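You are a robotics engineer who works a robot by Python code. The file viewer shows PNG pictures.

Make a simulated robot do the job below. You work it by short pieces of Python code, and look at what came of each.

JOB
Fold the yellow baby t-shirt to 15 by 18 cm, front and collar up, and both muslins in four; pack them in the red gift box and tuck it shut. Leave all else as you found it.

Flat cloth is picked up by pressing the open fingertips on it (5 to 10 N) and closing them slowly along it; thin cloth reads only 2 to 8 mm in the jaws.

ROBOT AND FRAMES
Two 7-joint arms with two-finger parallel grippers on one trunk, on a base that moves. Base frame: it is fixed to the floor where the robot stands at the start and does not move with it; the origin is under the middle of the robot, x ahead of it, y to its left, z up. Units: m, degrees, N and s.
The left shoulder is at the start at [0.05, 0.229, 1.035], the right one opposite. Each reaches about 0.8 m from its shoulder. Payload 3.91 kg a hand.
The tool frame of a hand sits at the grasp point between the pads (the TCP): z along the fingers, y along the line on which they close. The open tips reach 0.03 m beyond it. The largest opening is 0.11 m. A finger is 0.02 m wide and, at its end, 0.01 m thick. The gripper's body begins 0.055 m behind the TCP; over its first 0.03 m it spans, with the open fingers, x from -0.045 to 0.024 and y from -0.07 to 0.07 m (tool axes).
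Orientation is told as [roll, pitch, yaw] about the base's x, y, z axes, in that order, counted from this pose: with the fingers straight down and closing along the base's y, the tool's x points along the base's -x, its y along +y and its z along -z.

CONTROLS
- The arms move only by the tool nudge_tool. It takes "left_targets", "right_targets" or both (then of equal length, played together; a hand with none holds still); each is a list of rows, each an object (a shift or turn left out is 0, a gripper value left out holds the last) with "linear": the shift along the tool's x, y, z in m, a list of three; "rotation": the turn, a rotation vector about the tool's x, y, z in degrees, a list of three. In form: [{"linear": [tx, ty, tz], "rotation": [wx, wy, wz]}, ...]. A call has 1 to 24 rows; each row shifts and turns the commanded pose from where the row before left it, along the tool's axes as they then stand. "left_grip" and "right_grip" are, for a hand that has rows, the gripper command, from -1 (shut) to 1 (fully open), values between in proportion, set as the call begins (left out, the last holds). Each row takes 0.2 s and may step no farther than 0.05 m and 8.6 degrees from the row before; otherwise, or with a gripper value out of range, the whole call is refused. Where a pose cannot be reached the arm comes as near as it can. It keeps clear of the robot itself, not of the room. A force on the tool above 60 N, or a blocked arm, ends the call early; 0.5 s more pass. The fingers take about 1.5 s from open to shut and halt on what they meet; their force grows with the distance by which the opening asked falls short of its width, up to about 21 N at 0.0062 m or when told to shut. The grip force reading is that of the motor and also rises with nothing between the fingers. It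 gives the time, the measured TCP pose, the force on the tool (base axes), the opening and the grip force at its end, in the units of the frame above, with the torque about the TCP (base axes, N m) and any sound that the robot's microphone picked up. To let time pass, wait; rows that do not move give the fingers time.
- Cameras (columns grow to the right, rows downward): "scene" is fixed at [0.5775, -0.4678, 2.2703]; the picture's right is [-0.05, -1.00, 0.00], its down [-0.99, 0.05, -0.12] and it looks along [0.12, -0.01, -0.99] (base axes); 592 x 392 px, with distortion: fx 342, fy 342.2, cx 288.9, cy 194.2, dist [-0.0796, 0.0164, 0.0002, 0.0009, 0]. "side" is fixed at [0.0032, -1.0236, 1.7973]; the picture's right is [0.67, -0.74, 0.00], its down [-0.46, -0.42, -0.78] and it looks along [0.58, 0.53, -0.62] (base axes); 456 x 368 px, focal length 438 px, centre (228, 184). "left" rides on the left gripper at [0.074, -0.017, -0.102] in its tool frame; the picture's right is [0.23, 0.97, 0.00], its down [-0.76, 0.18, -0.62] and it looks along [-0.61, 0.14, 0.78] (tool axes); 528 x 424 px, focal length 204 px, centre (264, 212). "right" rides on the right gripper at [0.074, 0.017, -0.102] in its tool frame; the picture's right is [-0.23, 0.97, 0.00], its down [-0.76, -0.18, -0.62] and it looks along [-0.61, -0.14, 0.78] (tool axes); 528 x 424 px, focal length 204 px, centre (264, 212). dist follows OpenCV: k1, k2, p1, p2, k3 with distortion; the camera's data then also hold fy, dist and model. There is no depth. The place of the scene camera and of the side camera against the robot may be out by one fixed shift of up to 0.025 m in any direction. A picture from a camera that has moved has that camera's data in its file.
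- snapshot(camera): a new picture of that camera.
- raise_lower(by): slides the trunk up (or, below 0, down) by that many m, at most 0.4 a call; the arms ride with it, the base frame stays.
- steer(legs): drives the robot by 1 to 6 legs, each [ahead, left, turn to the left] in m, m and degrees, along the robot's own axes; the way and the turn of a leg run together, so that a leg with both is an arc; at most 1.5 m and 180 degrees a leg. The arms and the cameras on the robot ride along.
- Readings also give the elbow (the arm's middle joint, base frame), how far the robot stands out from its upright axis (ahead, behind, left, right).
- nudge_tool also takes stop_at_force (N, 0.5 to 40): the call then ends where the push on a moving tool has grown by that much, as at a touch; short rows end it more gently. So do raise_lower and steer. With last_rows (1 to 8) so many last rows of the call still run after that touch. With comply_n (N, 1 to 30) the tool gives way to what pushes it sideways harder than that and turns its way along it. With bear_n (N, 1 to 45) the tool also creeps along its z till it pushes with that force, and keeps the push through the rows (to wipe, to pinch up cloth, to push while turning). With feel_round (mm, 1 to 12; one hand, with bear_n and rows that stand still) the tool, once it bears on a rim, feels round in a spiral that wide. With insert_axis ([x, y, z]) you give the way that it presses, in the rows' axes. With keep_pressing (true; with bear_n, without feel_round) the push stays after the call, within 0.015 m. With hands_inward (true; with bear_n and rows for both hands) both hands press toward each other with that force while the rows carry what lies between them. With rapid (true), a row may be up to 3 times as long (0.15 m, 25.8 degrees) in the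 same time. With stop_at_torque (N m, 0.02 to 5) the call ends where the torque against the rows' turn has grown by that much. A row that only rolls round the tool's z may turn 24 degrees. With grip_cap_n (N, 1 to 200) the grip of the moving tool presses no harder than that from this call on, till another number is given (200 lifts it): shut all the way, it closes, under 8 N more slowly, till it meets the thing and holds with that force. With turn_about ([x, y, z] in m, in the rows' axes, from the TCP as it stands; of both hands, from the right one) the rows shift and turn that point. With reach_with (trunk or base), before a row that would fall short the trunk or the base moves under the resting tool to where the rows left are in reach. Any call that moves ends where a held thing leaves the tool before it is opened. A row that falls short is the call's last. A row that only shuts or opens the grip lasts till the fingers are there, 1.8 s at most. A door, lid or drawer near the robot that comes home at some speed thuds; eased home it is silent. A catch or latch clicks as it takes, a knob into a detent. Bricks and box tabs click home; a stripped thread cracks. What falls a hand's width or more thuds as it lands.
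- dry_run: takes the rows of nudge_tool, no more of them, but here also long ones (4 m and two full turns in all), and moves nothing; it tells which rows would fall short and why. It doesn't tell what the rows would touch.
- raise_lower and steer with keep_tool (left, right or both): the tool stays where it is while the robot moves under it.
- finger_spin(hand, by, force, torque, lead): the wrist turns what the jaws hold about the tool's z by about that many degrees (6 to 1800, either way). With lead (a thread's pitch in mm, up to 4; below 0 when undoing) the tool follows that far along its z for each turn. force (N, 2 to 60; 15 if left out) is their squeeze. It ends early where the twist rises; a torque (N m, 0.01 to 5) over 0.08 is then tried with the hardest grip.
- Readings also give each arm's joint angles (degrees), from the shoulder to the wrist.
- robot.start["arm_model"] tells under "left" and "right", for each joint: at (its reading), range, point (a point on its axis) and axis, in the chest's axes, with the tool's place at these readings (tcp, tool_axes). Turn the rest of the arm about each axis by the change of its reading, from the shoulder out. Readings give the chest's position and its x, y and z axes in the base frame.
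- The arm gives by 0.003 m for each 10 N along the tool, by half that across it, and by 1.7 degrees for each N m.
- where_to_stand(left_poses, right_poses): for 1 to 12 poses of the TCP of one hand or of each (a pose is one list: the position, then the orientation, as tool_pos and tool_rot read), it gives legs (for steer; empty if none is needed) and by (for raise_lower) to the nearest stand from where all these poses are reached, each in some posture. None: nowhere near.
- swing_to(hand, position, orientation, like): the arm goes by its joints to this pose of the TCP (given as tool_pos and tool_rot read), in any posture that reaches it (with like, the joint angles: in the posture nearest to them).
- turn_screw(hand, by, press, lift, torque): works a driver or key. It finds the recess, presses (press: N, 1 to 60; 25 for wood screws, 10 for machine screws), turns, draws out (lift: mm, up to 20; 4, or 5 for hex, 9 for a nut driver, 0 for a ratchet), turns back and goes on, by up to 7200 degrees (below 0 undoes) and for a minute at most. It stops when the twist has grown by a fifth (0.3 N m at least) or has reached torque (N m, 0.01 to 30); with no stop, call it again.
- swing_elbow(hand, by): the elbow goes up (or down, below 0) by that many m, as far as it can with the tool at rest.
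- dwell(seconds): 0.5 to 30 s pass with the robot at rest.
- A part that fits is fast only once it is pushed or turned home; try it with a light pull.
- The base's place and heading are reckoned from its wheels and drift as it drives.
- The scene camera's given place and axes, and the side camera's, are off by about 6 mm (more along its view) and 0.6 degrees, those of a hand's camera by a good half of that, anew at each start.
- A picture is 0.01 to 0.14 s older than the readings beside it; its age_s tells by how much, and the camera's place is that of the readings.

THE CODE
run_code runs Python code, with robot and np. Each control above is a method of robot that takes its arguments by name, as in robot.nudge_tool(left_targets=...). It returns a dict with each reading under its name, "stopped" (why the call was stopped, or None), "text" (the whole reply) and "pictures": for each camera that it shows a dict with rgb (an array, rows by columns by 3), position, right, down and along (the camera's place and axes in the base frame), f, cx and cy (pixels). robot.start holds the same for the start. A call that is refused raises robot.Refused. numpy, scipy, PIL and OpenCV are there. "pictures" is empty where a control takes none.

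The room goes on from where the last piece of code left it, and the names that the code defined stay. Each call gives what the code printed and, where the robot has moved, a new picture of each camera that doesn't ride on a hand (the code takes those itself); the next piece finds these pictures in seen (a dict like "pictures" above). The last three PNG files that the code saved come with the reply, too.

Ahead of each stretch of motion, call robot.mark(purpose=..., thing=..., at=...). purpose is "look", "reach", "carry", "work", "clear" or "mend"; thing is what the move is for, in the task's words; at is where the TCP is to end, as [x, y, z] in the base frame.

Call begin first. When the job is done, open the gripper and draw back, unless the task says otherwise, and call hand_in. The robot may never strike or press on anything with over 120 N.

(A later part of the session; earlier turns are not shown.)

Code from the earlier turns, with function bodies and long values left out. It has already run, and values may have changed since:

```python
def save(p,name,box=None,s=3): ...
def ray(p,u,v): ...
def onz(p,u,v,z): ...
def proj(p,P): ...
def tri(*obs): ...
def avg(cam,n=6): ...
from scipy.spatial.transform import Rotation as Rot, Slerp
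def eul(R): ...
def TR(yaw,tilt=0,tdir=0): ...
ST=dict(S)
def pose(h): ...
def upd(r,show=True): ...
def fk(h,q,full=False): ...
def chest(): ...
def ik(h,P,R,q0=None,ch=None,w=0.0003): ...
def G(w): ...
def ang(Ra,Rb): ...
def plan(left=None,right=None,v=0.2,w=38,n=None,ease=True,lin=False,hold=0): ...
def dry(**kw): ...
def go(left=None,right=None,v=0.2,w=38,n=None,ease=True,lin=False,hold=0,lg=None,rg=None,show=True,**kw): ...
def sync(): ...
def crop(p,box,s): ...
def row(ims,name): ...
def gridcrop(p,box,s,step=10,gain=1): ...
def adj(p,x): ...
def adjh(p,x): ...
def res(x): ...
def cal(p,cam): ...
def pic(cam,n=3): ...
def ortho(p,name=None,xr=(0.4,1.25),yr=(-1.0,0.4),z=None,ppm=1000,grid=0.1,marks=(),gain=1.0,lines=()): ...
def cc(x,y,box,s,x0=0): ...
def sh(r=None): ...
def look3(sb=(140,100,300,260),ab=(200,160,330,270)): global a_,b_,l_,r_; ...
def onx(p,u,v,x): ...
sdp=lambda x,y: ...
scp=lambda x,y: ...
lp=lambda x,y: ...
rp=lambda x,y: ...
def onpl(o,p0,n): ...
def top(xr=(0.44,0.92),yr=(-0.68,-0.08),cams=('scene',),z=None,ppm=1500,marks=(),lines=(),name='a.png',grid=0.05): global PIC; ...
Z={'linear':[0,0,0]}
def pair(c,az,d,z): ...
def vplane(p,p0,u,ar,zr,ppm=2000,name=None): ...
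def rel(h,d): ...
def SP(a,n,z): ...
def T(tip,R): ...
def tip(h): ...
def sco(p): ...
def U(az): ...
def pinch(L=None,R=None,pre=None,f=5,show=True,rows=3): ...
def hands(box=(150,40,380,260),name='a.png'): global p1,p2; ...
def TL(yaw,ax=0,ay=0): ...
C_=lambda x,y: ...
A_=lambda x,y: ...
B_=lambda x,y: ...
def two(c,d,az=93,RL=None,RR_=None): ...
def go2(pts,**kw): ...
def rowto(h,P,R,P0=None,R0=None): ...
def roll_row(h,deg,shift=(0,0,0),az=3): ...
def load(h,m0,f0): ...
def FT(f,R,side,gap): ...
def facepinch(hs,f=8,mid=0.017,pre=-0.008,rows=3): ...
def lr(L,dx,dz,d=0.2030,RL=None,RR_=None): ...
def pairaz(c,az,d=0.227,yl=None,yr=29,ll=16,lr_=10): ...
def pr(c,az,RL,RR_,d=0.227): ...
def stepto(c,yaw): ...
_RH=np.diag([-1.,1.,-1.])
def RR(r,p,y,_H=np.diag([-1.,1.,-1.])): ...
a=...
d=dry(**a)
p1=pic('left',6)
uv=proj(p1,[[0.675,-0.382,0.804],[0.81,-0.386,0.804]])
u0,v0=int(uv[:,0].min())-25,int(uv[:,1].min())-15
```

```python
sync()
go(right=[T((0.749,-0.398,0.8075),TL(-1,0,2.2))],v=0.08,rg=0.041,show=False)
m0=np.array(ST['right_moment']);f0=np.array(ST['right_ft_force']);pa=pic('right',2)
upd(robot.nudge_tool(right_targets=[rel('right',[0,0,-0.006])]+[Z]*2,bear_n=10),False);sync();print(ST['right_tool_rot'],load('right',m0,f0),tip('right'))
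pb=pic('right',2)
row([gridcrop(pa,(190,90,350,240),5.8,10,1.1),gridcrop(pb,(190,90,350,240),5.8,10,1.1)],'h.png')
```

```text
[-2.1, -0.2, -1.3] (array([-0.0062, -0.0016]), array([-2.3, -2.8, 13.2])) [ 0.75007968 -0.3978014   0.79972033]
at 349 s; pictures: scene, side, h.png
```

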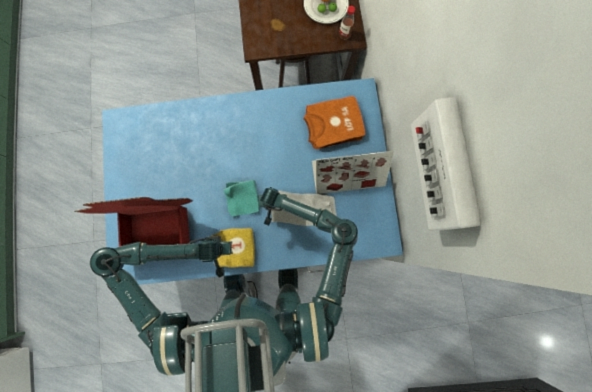

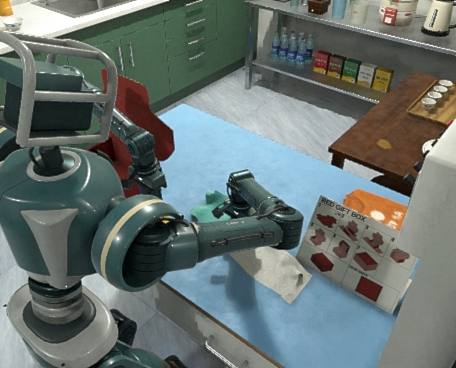

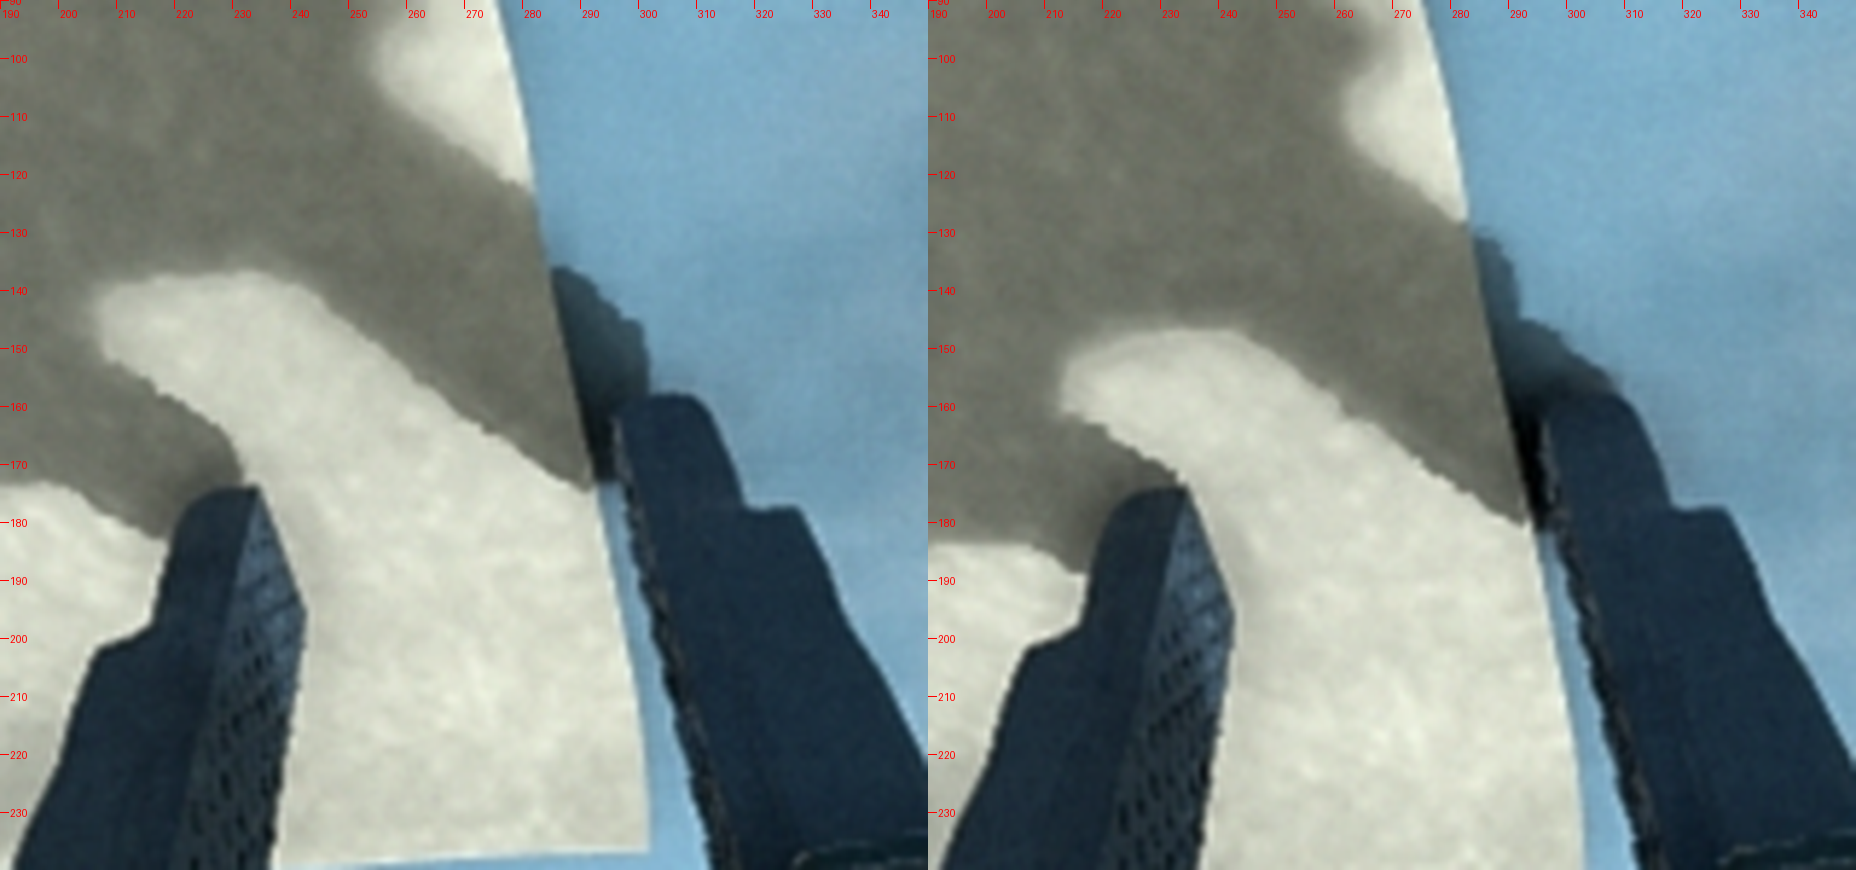

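```python
r=upd(robot.nudge_tool(right_targets=[roll_row('right',-1.1,U(-91)*0.008,az=-1)]+[Z]*2,right_grip=G(0.021),bear_n=10),False);sync()
print(ST['right_tool_rot'],load('right',m0,f0),tip('right'),ST['right_finger_gap'])
pa=pic('right',2);p1=pic('left',3)
row([gridcrop(pa,(190,90,350,240),5.8,10,1.1),gridcrop(p1,(80,145,170,235),9.6,10,1.1)],'h.png')
```

```text
[-3.0, -0.3, -1.2] (array([-0.0041, -0.0064]), array([-0.4,  2.2,  9.5])) [ 0.75042395 -0.40347302  0.79994152] 0.0216
at 349 s; pictures: scene, side, h.png
```

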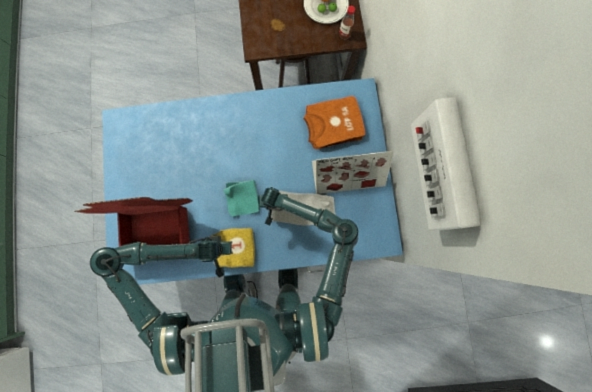

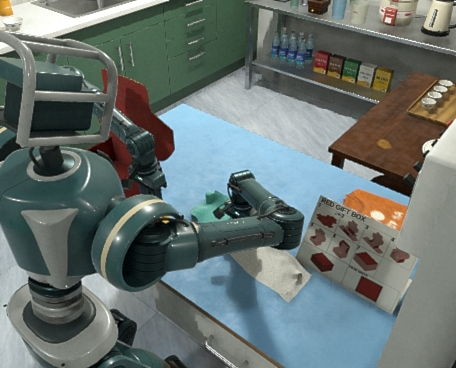

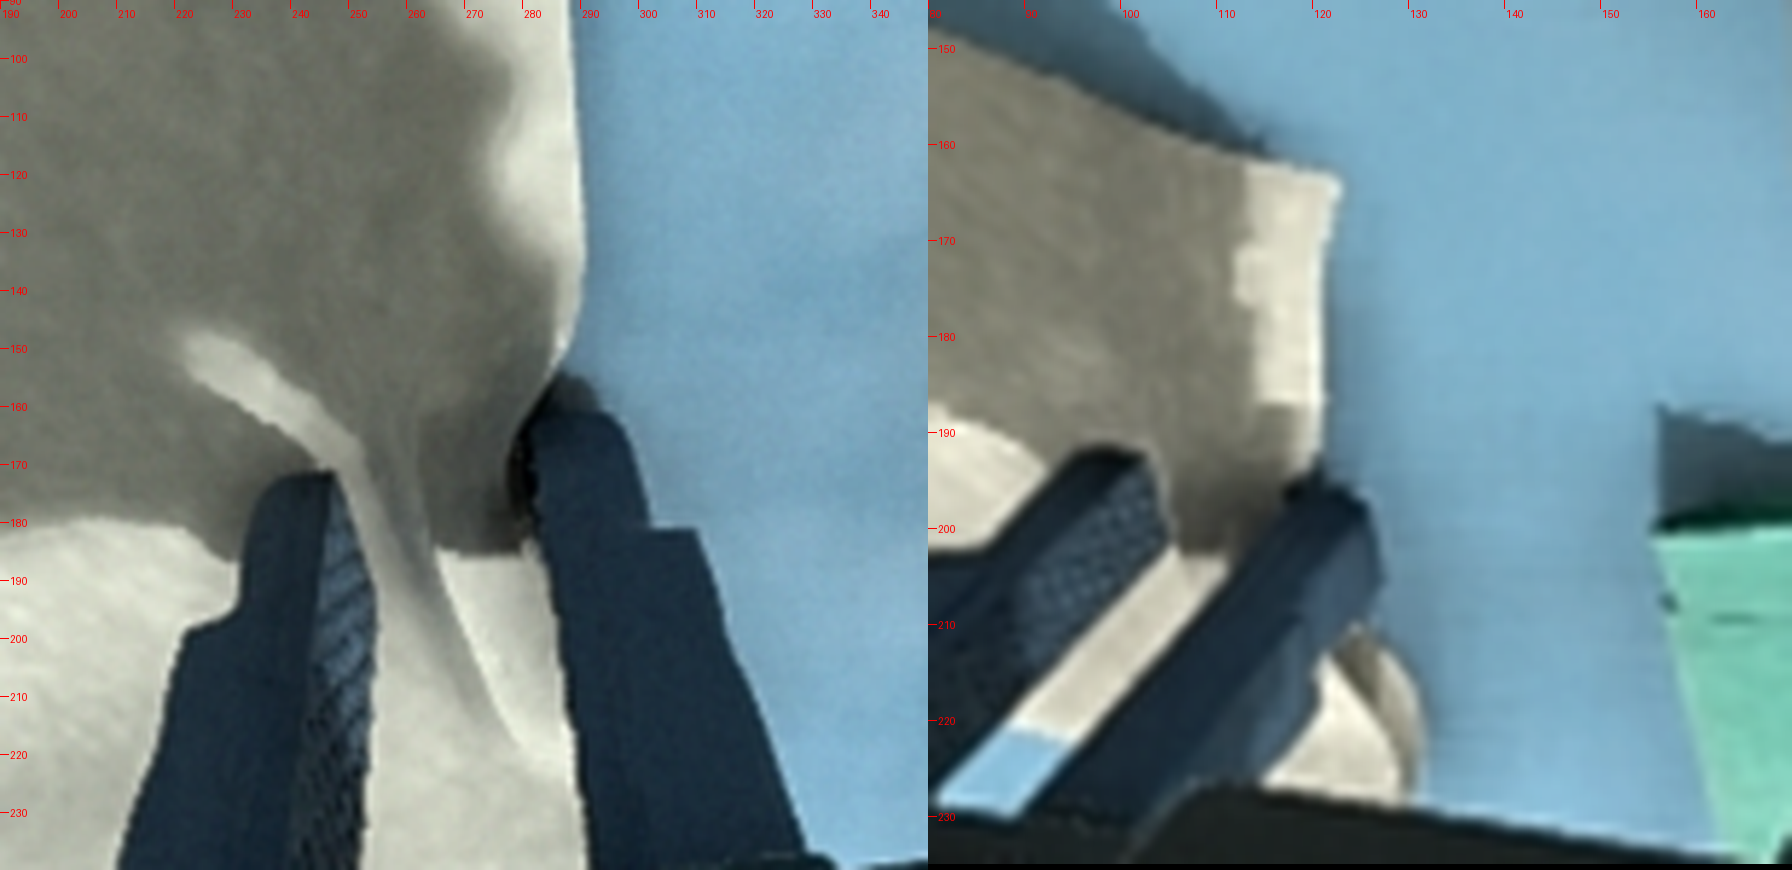

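```python
r=upd(robot.nudge_tool(right_targets=[roll_row('right',-1.6,(0,0,-0.002),az=-1),Z],bear_n=10),False);sync()
print(ST['right_tool_rot'],load('right',m0,f0),tip('right'))
r=upd(robot.nudge_tool(right_targets=[roll_row('right',-1.2,U(-91)*0.007+[0,0,-0.002],az=-1)]+[Z]*4,right_grip=-1,bear_n=9));sync()
print(ST['right_tool_rot'],load('right',m0,f0),tip('right'))
pa=pic('right',2);p1=pic('left',3)
row([gridcrop(pa,(190,90,350,240),5.8,10,1.1),gridcrop(p1,(80,145,170,235),9.6,10,1.1)],'h.png')
```

```text
[-3.5, -0.5, -1.2] (array([-0.0089, -0.0055]), array([ 0.2, -0.6,  3. ])) [ 0.7506229  -0.40273653  0.8000571 ]
t 351.4 stop None
  left [0.5778, -0.1896, 0.9508] [-1.9, -1.8, 0.4] F [0.0, 0.2, 0.1] gap 0.05 gf 0.1 q [100, 33, -110, 128, 86, -72, 92] el [0.56 0.1  1.23]
  right [0.7509, -0.4059, 0.8303] [-4.4, -0.8, -1.1] F [0.0, 1.9, 10.2] gap 0.0022 gf 20.6 q [76, 28, -100, 85, -104, 76, -115] el [ 0.6  -0.64  1.11]
  !! ["right joints allow a turn about the tool's z of: [320.0, -50.0]"]
[-4.4, -0.8, -1.1] (array([-0.0033, -0.0051]), array([ 0. ,  1.9, 10.4])) [ 0.75127337 -0.40820916  0.80039133]
at 352 s; pictures: scene, side, h.png
```

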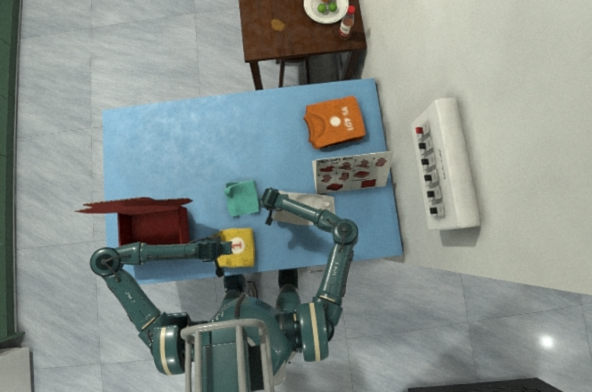

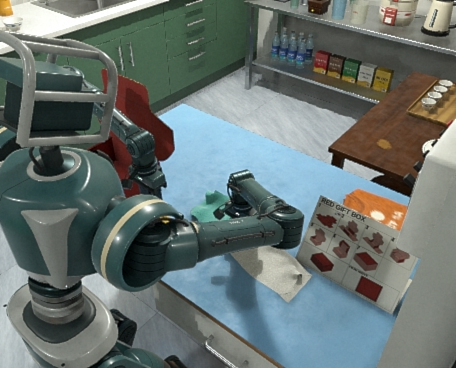

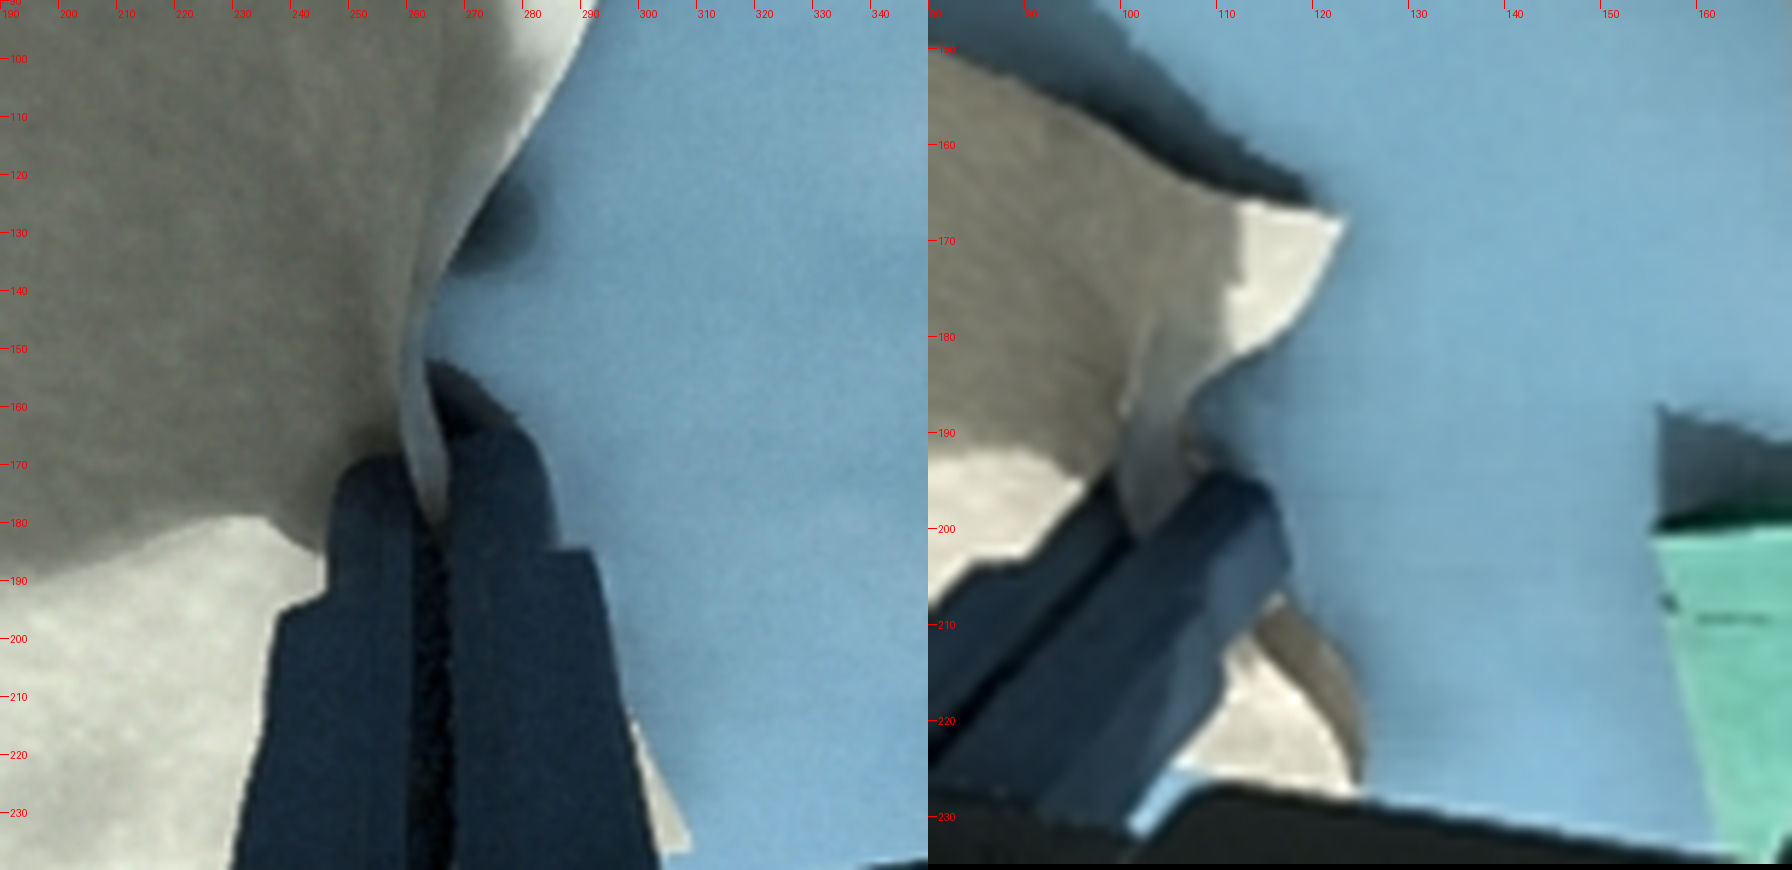

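```python
robot.mark(purpose='work',thing='white muslin, second fold',at=[0.75,-0.412,0.868])
r=go(right=[T((0.7505,-0.413,0.84),TL(-1,0,2))],v=0.07);print(tip('right'))
pa=pic('right',2);p1=pic('left',3)
row([gridcrop(pa,(190,60,350,240),5,10,1.2),gridcrop(p1,(70,145,160,235),9.6,10,1.3)],'h.png')
```

```text
t 352.7 stop None
  left [0.5783, -0.1898, 0.9508] [-1.9, -1.8, 0.4] F [-0.2, 0.2, 0.3] gap 0.05 gf 0.0 q [100, 33, -110, 128, 86, -72, 92] el [0.56 0.1  1.23]
  right [0.7504, -0.4134, 0.8656] [-2.3, 0.4, -1.1] F [0.1, 0.2, -0.2] gap 0.0022 gf 20.7 q [79, 32, -98, 89, -100, 79, -117] el [ 0.6  -0.65  1.13]
  !! ["right joints allow a turn about the tool's z of: [290.0, -50.0]"]
  off right [-0.0001 -0.0014 -0.0044] 0.5
[ 0.75016766 -0.41459971  0.8356249 ]
at 353 s; pictures: scene, side, h.png
```

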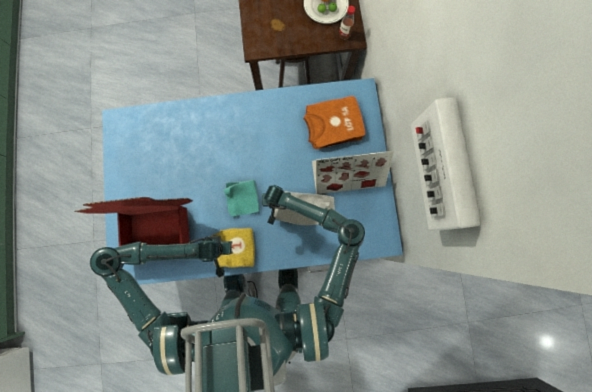

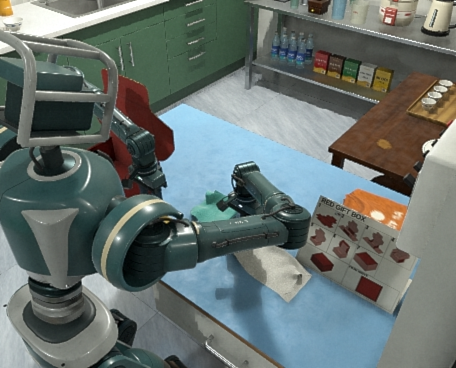

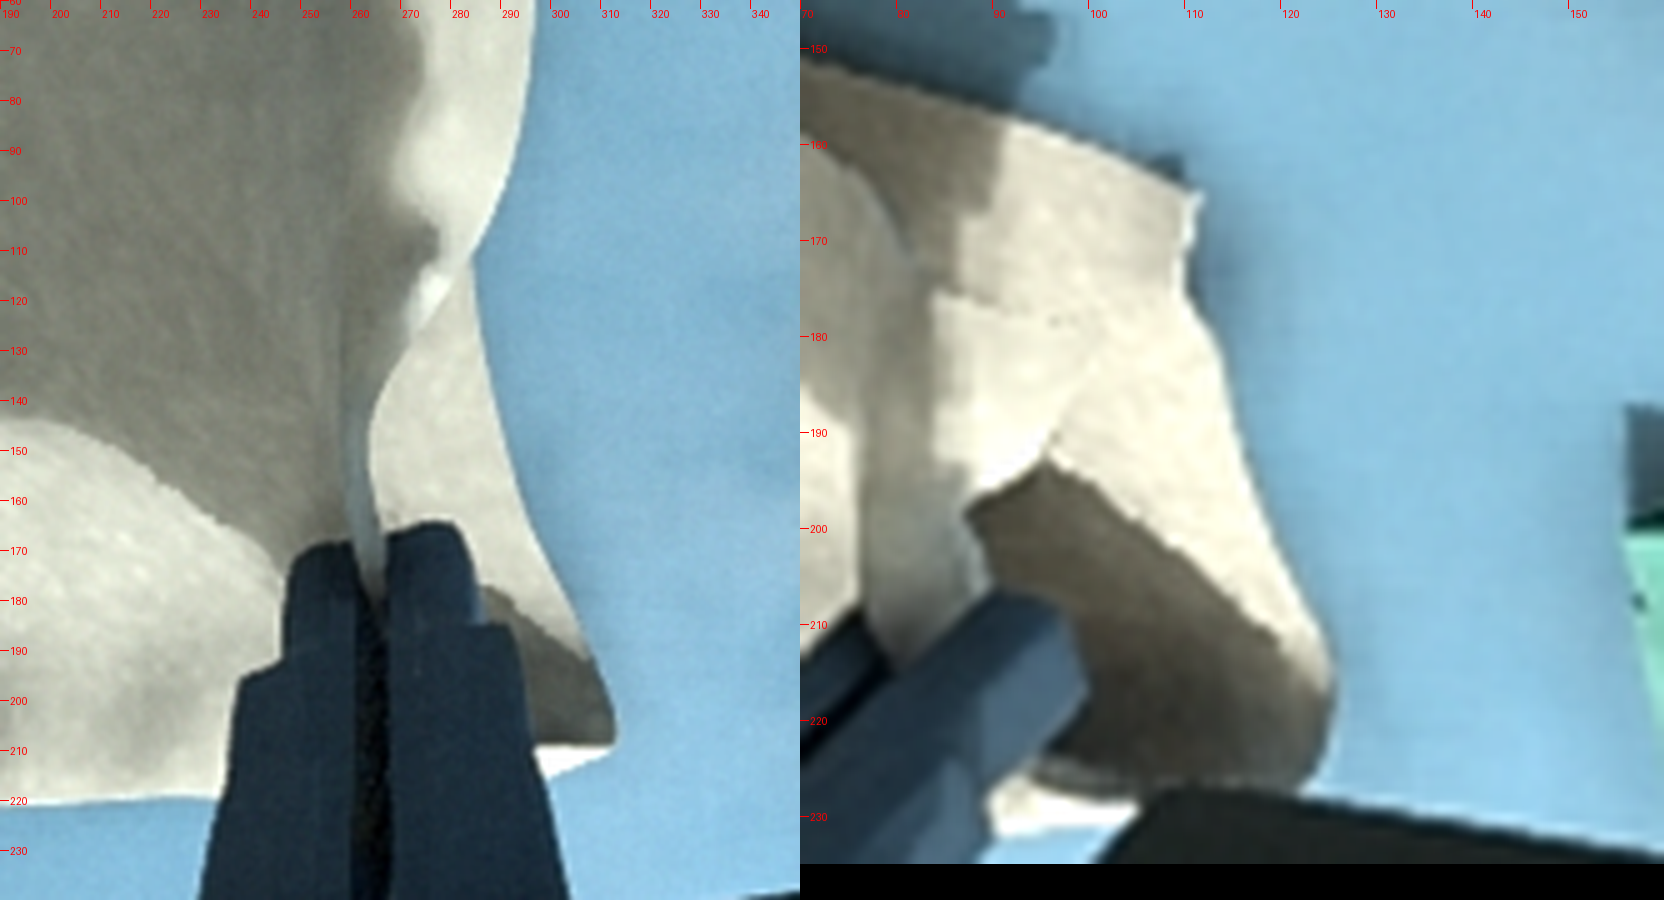

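```python
for uv in [(284,113),(288,140),(296,165),(305,188),(313,208)]: print(uv,onz(pa,*uv,0.802).round(4))
top((0.62,0.86),(-0.52,-0.32),('right','left','scene'),z=0.802,ppm=3000,name='t.png',grid=0.02)
```

```text
(284, 113) [ 0.7202 -0.3983  0.802 ]
(288, 140) [ 0.7402 -0.3989  0.802 ]
(296, 165) [ 0.7628 -0.3961  0.802 ]
(305, 188) [ 0.7874 -0.3917  0.802 ]
(313, 208) [ 0.8122 -0.387   0.802 ]
at 353 s; pictures: t.png
```

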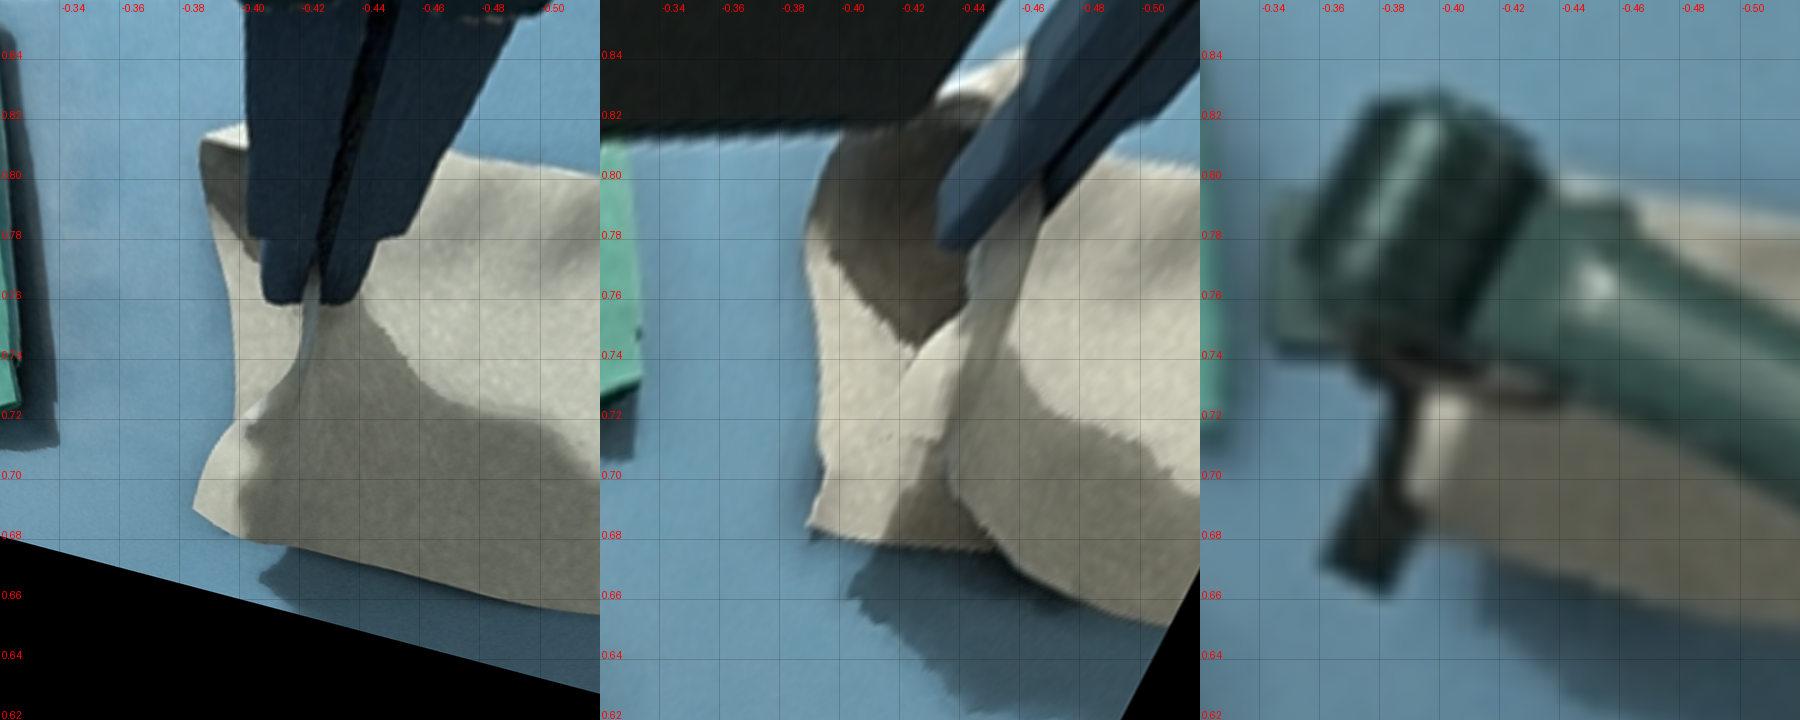

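```python
robot.mark(purpose='mend',thing='white muslin, gripping both layers',at=[0.75,-0.416,0.83])
go(right=[T((0.7495,-0.425,0.811),TL(-1,0,2.8))],v=0.07,show=False)
go(right=[T((0.7495,-0.4155,0.809),TL(-1,0,3.0))],n=2,hold=2,rg=0.043,show=False)
m0=np.array(ST['right_moment']);f0=np.array(ST['right_ft_force']);pa=pic('right',2);p1=pic('left',3);print(tip('right'),ST['right_tool_rot'])
row([gridcrop(pa,(190,90,350,240),5.8,10,1.2),gridcrop(p1,(70,145,160,235),9.6,10,1.2)],'h.png')
```

```text
[ 0.74997351 -0.41571756  0.80913842] [-2.9, 0.0, -1.0]
at 355 s; pictures: scene, side, h.png
```

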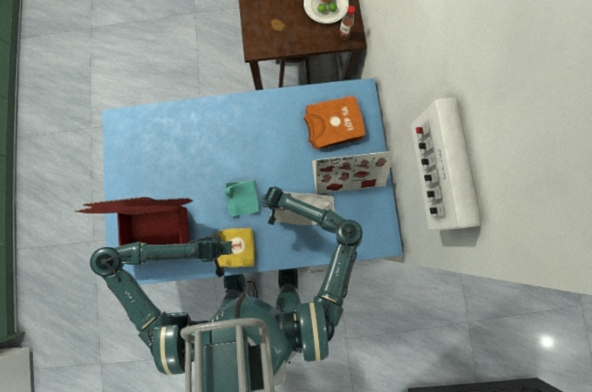

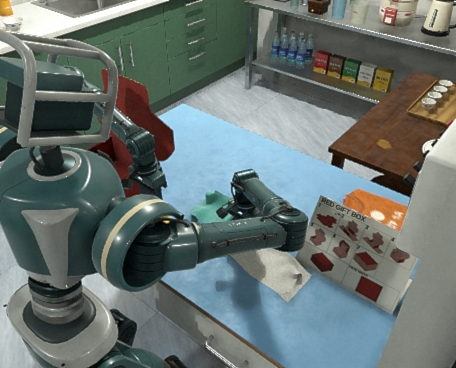

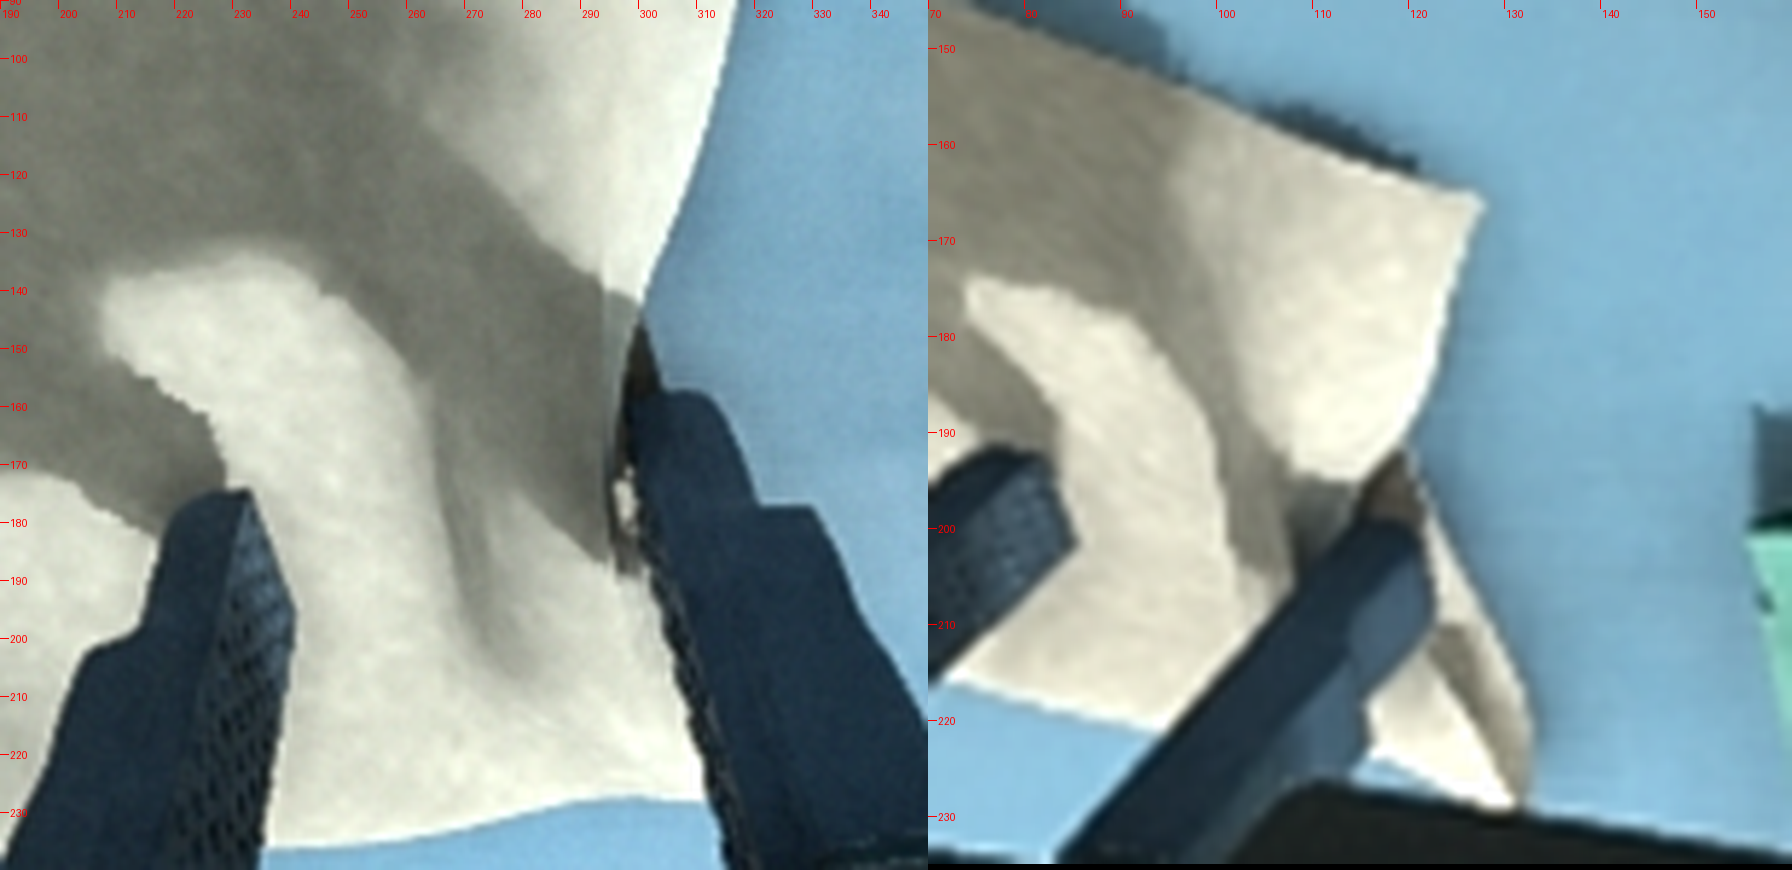

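```python
for uv in [(119,191),(126,204),(132.5,217)]: print('L bottom',uv,onz(p1,*uv,0.802).round(4))
for uv in [(301,145),(303,157)]: print('R bottom',uv,onz(pa,*uv,0.802).round(4))
for uv in [(297,158),(296,175),(297,188)]: print('R top',uv,onz(pa,*uv,0.806).round(4))
print(tri((pa,301,143),(p1,119,191)))
```

```text
L bottom (119, 191) [ 0.7294 -0.3883  0.802 ]
L bottom (126, 204) [ 0.754  -0.3826  0.802 ]
L bottom (132.5, 217) [ 0.7816 -0.3772  0.802 ]
R bottom (301, 145) [ 0.7359 -0.3922  0.802 ]
R bottom (303, 157) [ 0.7447 -0.392   0.802 ]
R top (297, 158) [ 0.7426 -0.3962  0.806 ]
R top (296, 175) [ 0.7552 -0.3988  0.806 ]
R top (297, 188) [ 0.7662 -0.3997  0.806 ]
(array([ 0.736 , -0.3924,  0.796 ]), [0.0011, 0.0011])
at 355 s; pictures: none, as the robot has not moved
```

```python
go(right=[T((0.7495,-0.4085,0.806),TL(-2,0,2.9))],n=1,show=False)
upd(robot.nudge_tool(right_targets=[rel('right',[0,0,-0.005])]+[Z]*2,bear_n=10),False);sync();print(ST['right_tool_rot'],load('right',m0,f0),tip('right'))
pa=pic('right',2);p1=pic('left',3)
row([gridcrop(pa,(190,90,350,240),5.8,10,1.3),gridcrop(p1,(70,145,160,235),9.6,10,1.2)],'h.png')
```

```text
[-2.4, -0.4, -1.8] (array([0.0094, 0.0236]), array([-2.1, -2. , 13.9])) [ 0.75016969 -0.40736222  0.80072705]
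at 356 s; pictures: scene, side, h.png
```

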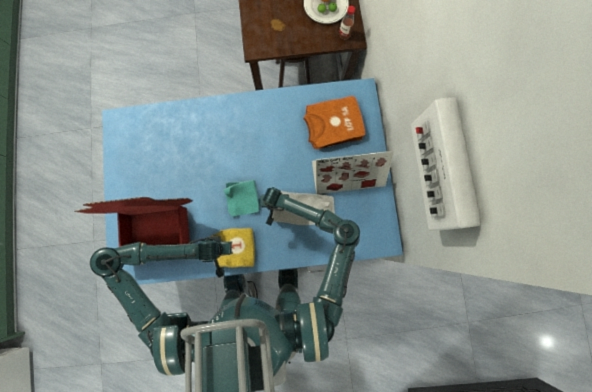

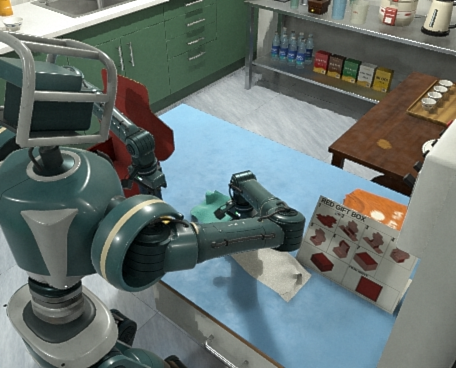

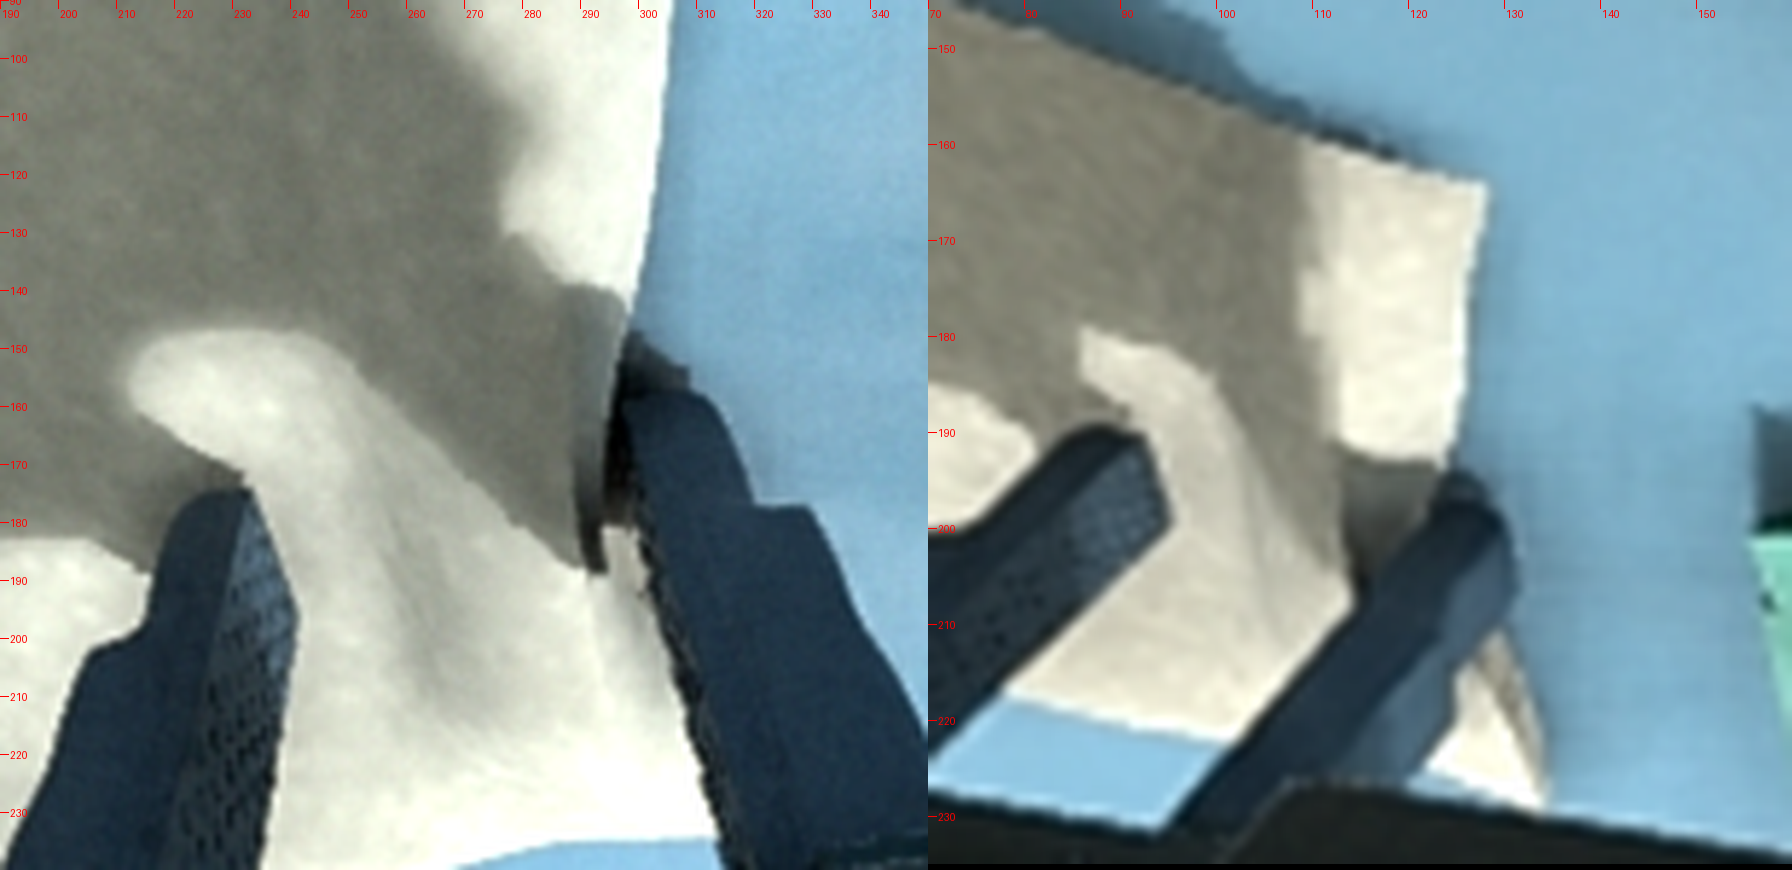

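```python
upd(robot.nudge_tool(right_targets=[roll_row('right',0.5,(0,0,-0.003),az=-2),Z,Z],bear_n=10),False);sync();print(ST['right_tool_rot'],load('right',m0,f0),tip('right'))
upd(robot.nudge_tool(right_targets=[roll_row('right',-0.7,U(-92)*0.006+[0,0,-0.003],az=-2),Z,Z],right_grip=G(0.026),bear_n=10),False);sync();print(ST['right_tool_rot'],load('right',m0,f0),tip('right'),ST['right_finger_gap'])
pa=pic('right',2);p1=pic('left',3)
row([gridcrop(pa,(190,90,350,240),5.8,10,1.3),gridcrop(p1,(70,145,160,235),9.6,10,1.2)],'h.png')
```

```text
[-1.9, -0.8, -1.9] (array([0.0062, 0.0259]), array([ 0.1, -1.7, 10.1])) [ 0.75008543 -0.40730799  0.80041942]
[-2.3, -0.5, -1.6] (array([0.0058, 0.0082]), array([0.4, 2.1, 9.6])) [ 0.75002787 -0.41111079  0.80032531] 0.0238
at 358 s; pictures: scene, side, h.png
```

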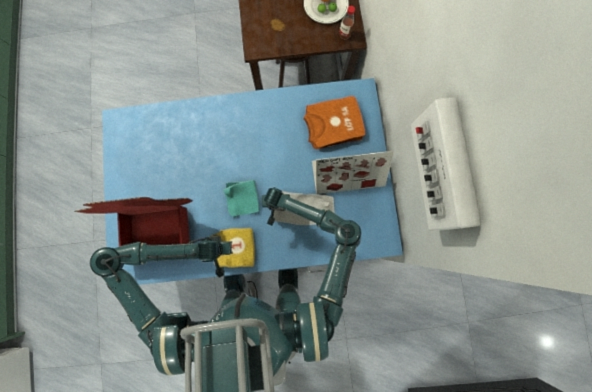

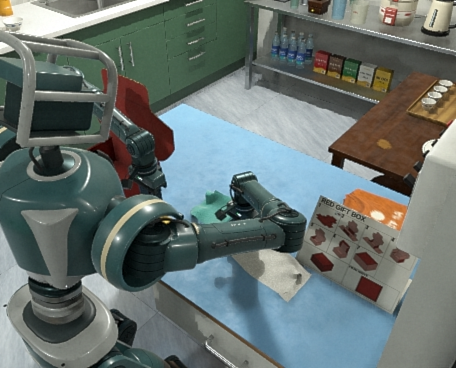

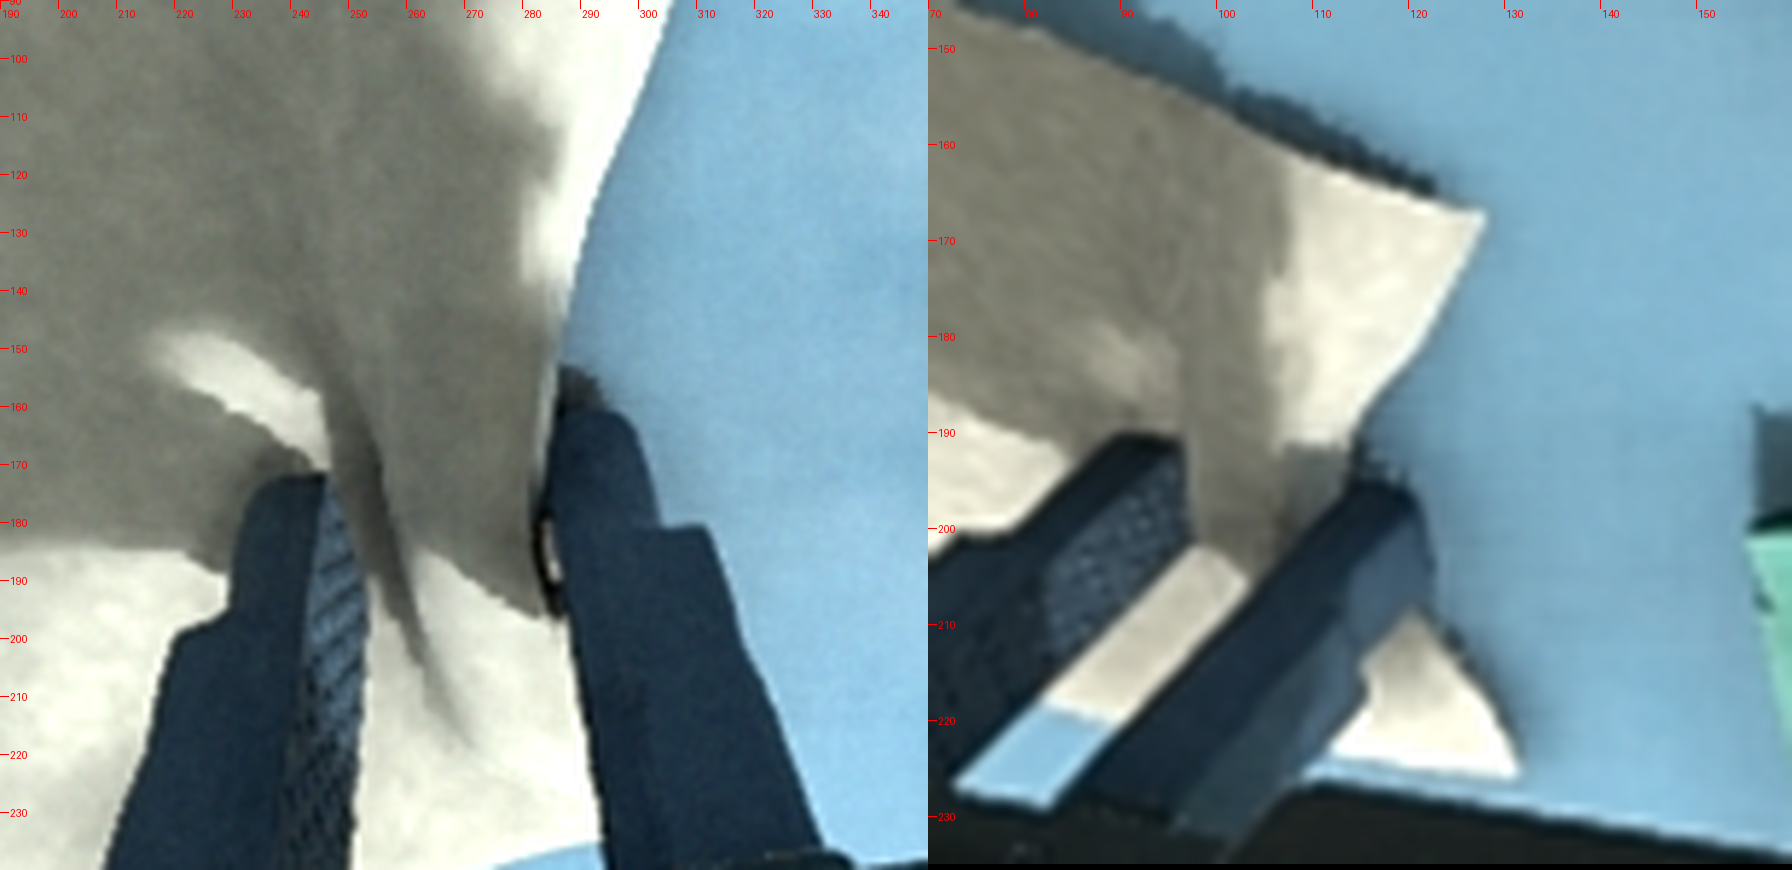

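```python
upd(robot.nudge_tool(right_targets=[roll_row('right',-1.3,U(-92)*0.006+[0,0,-0.003],az=-2)]+[Z]*4,right_grip=-1,bear_n=10),False);sync();print(ST['right_tool_rot'],load('right',m0,f0),tip('right'),ST['right_finger_gap'],ST['right_finger_force'])
pa=pic('right',2);pl=pic('left',3)
ims=[gridcrop(pa,(210,110,320,230),4.5,10,1.3),gridcrop(pl,(70,160,140,235),7,10,1.2)]
if ST['right_finger_gap']>0.002:
    robot.mark(purpose='work',thing='white muslin, second fold',at=[0.75,-0.42,0.868])
    r=go(right=[T((0.7495,-0.421,0.841),TL(-2,0,2))],v=0.07);print(tip('right'))
    pa=pic('right',2);p1=pic('left',3)
    ims+=[gridcrop(pa,(210,110,320,230),4.5,10,1.3),gridcrop(p1,(65,160,135,235),7,10,1.2)]
row(ims,'h.png')
```

```text
[-3.8, -0.5, -1.7] (array([0.003 , 0.0074]), array([ 0.2,  2.1, 10.6])) [ 0.74990212 -0.41709509  0.8003671 ] 0.0119 20.7
t 360.2 stop None
  left [0.5783, -0.1898, 0.9508] [-1.9, -1.8, 0.4] F [0.0, 0.2, 0.2] gap 0.05 gf 0.1 q [100, 33, -110, 128, 86, -72, 92] el [0.56 0.1  1.23]
  right [0.7484, -0.4222, 0.8651] [-2.7, -0.1, -2.2] F [0.1, 0.1, -0.2] gap 0.0119 gf 20.0 q [79, 33, -98, 90, -101, 79, -116] el [ 0.6  -0.66  1.13]
  !! ["right joints allow a turn about the tool's z of: [290.0, -50.0]"]
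  off right [-0.0011 -0.0022 -0.0059] 0.7
[ 0.74839801 -0.42361416  0.83513335]
at 360 s; pictures: scene, side, h.png
```

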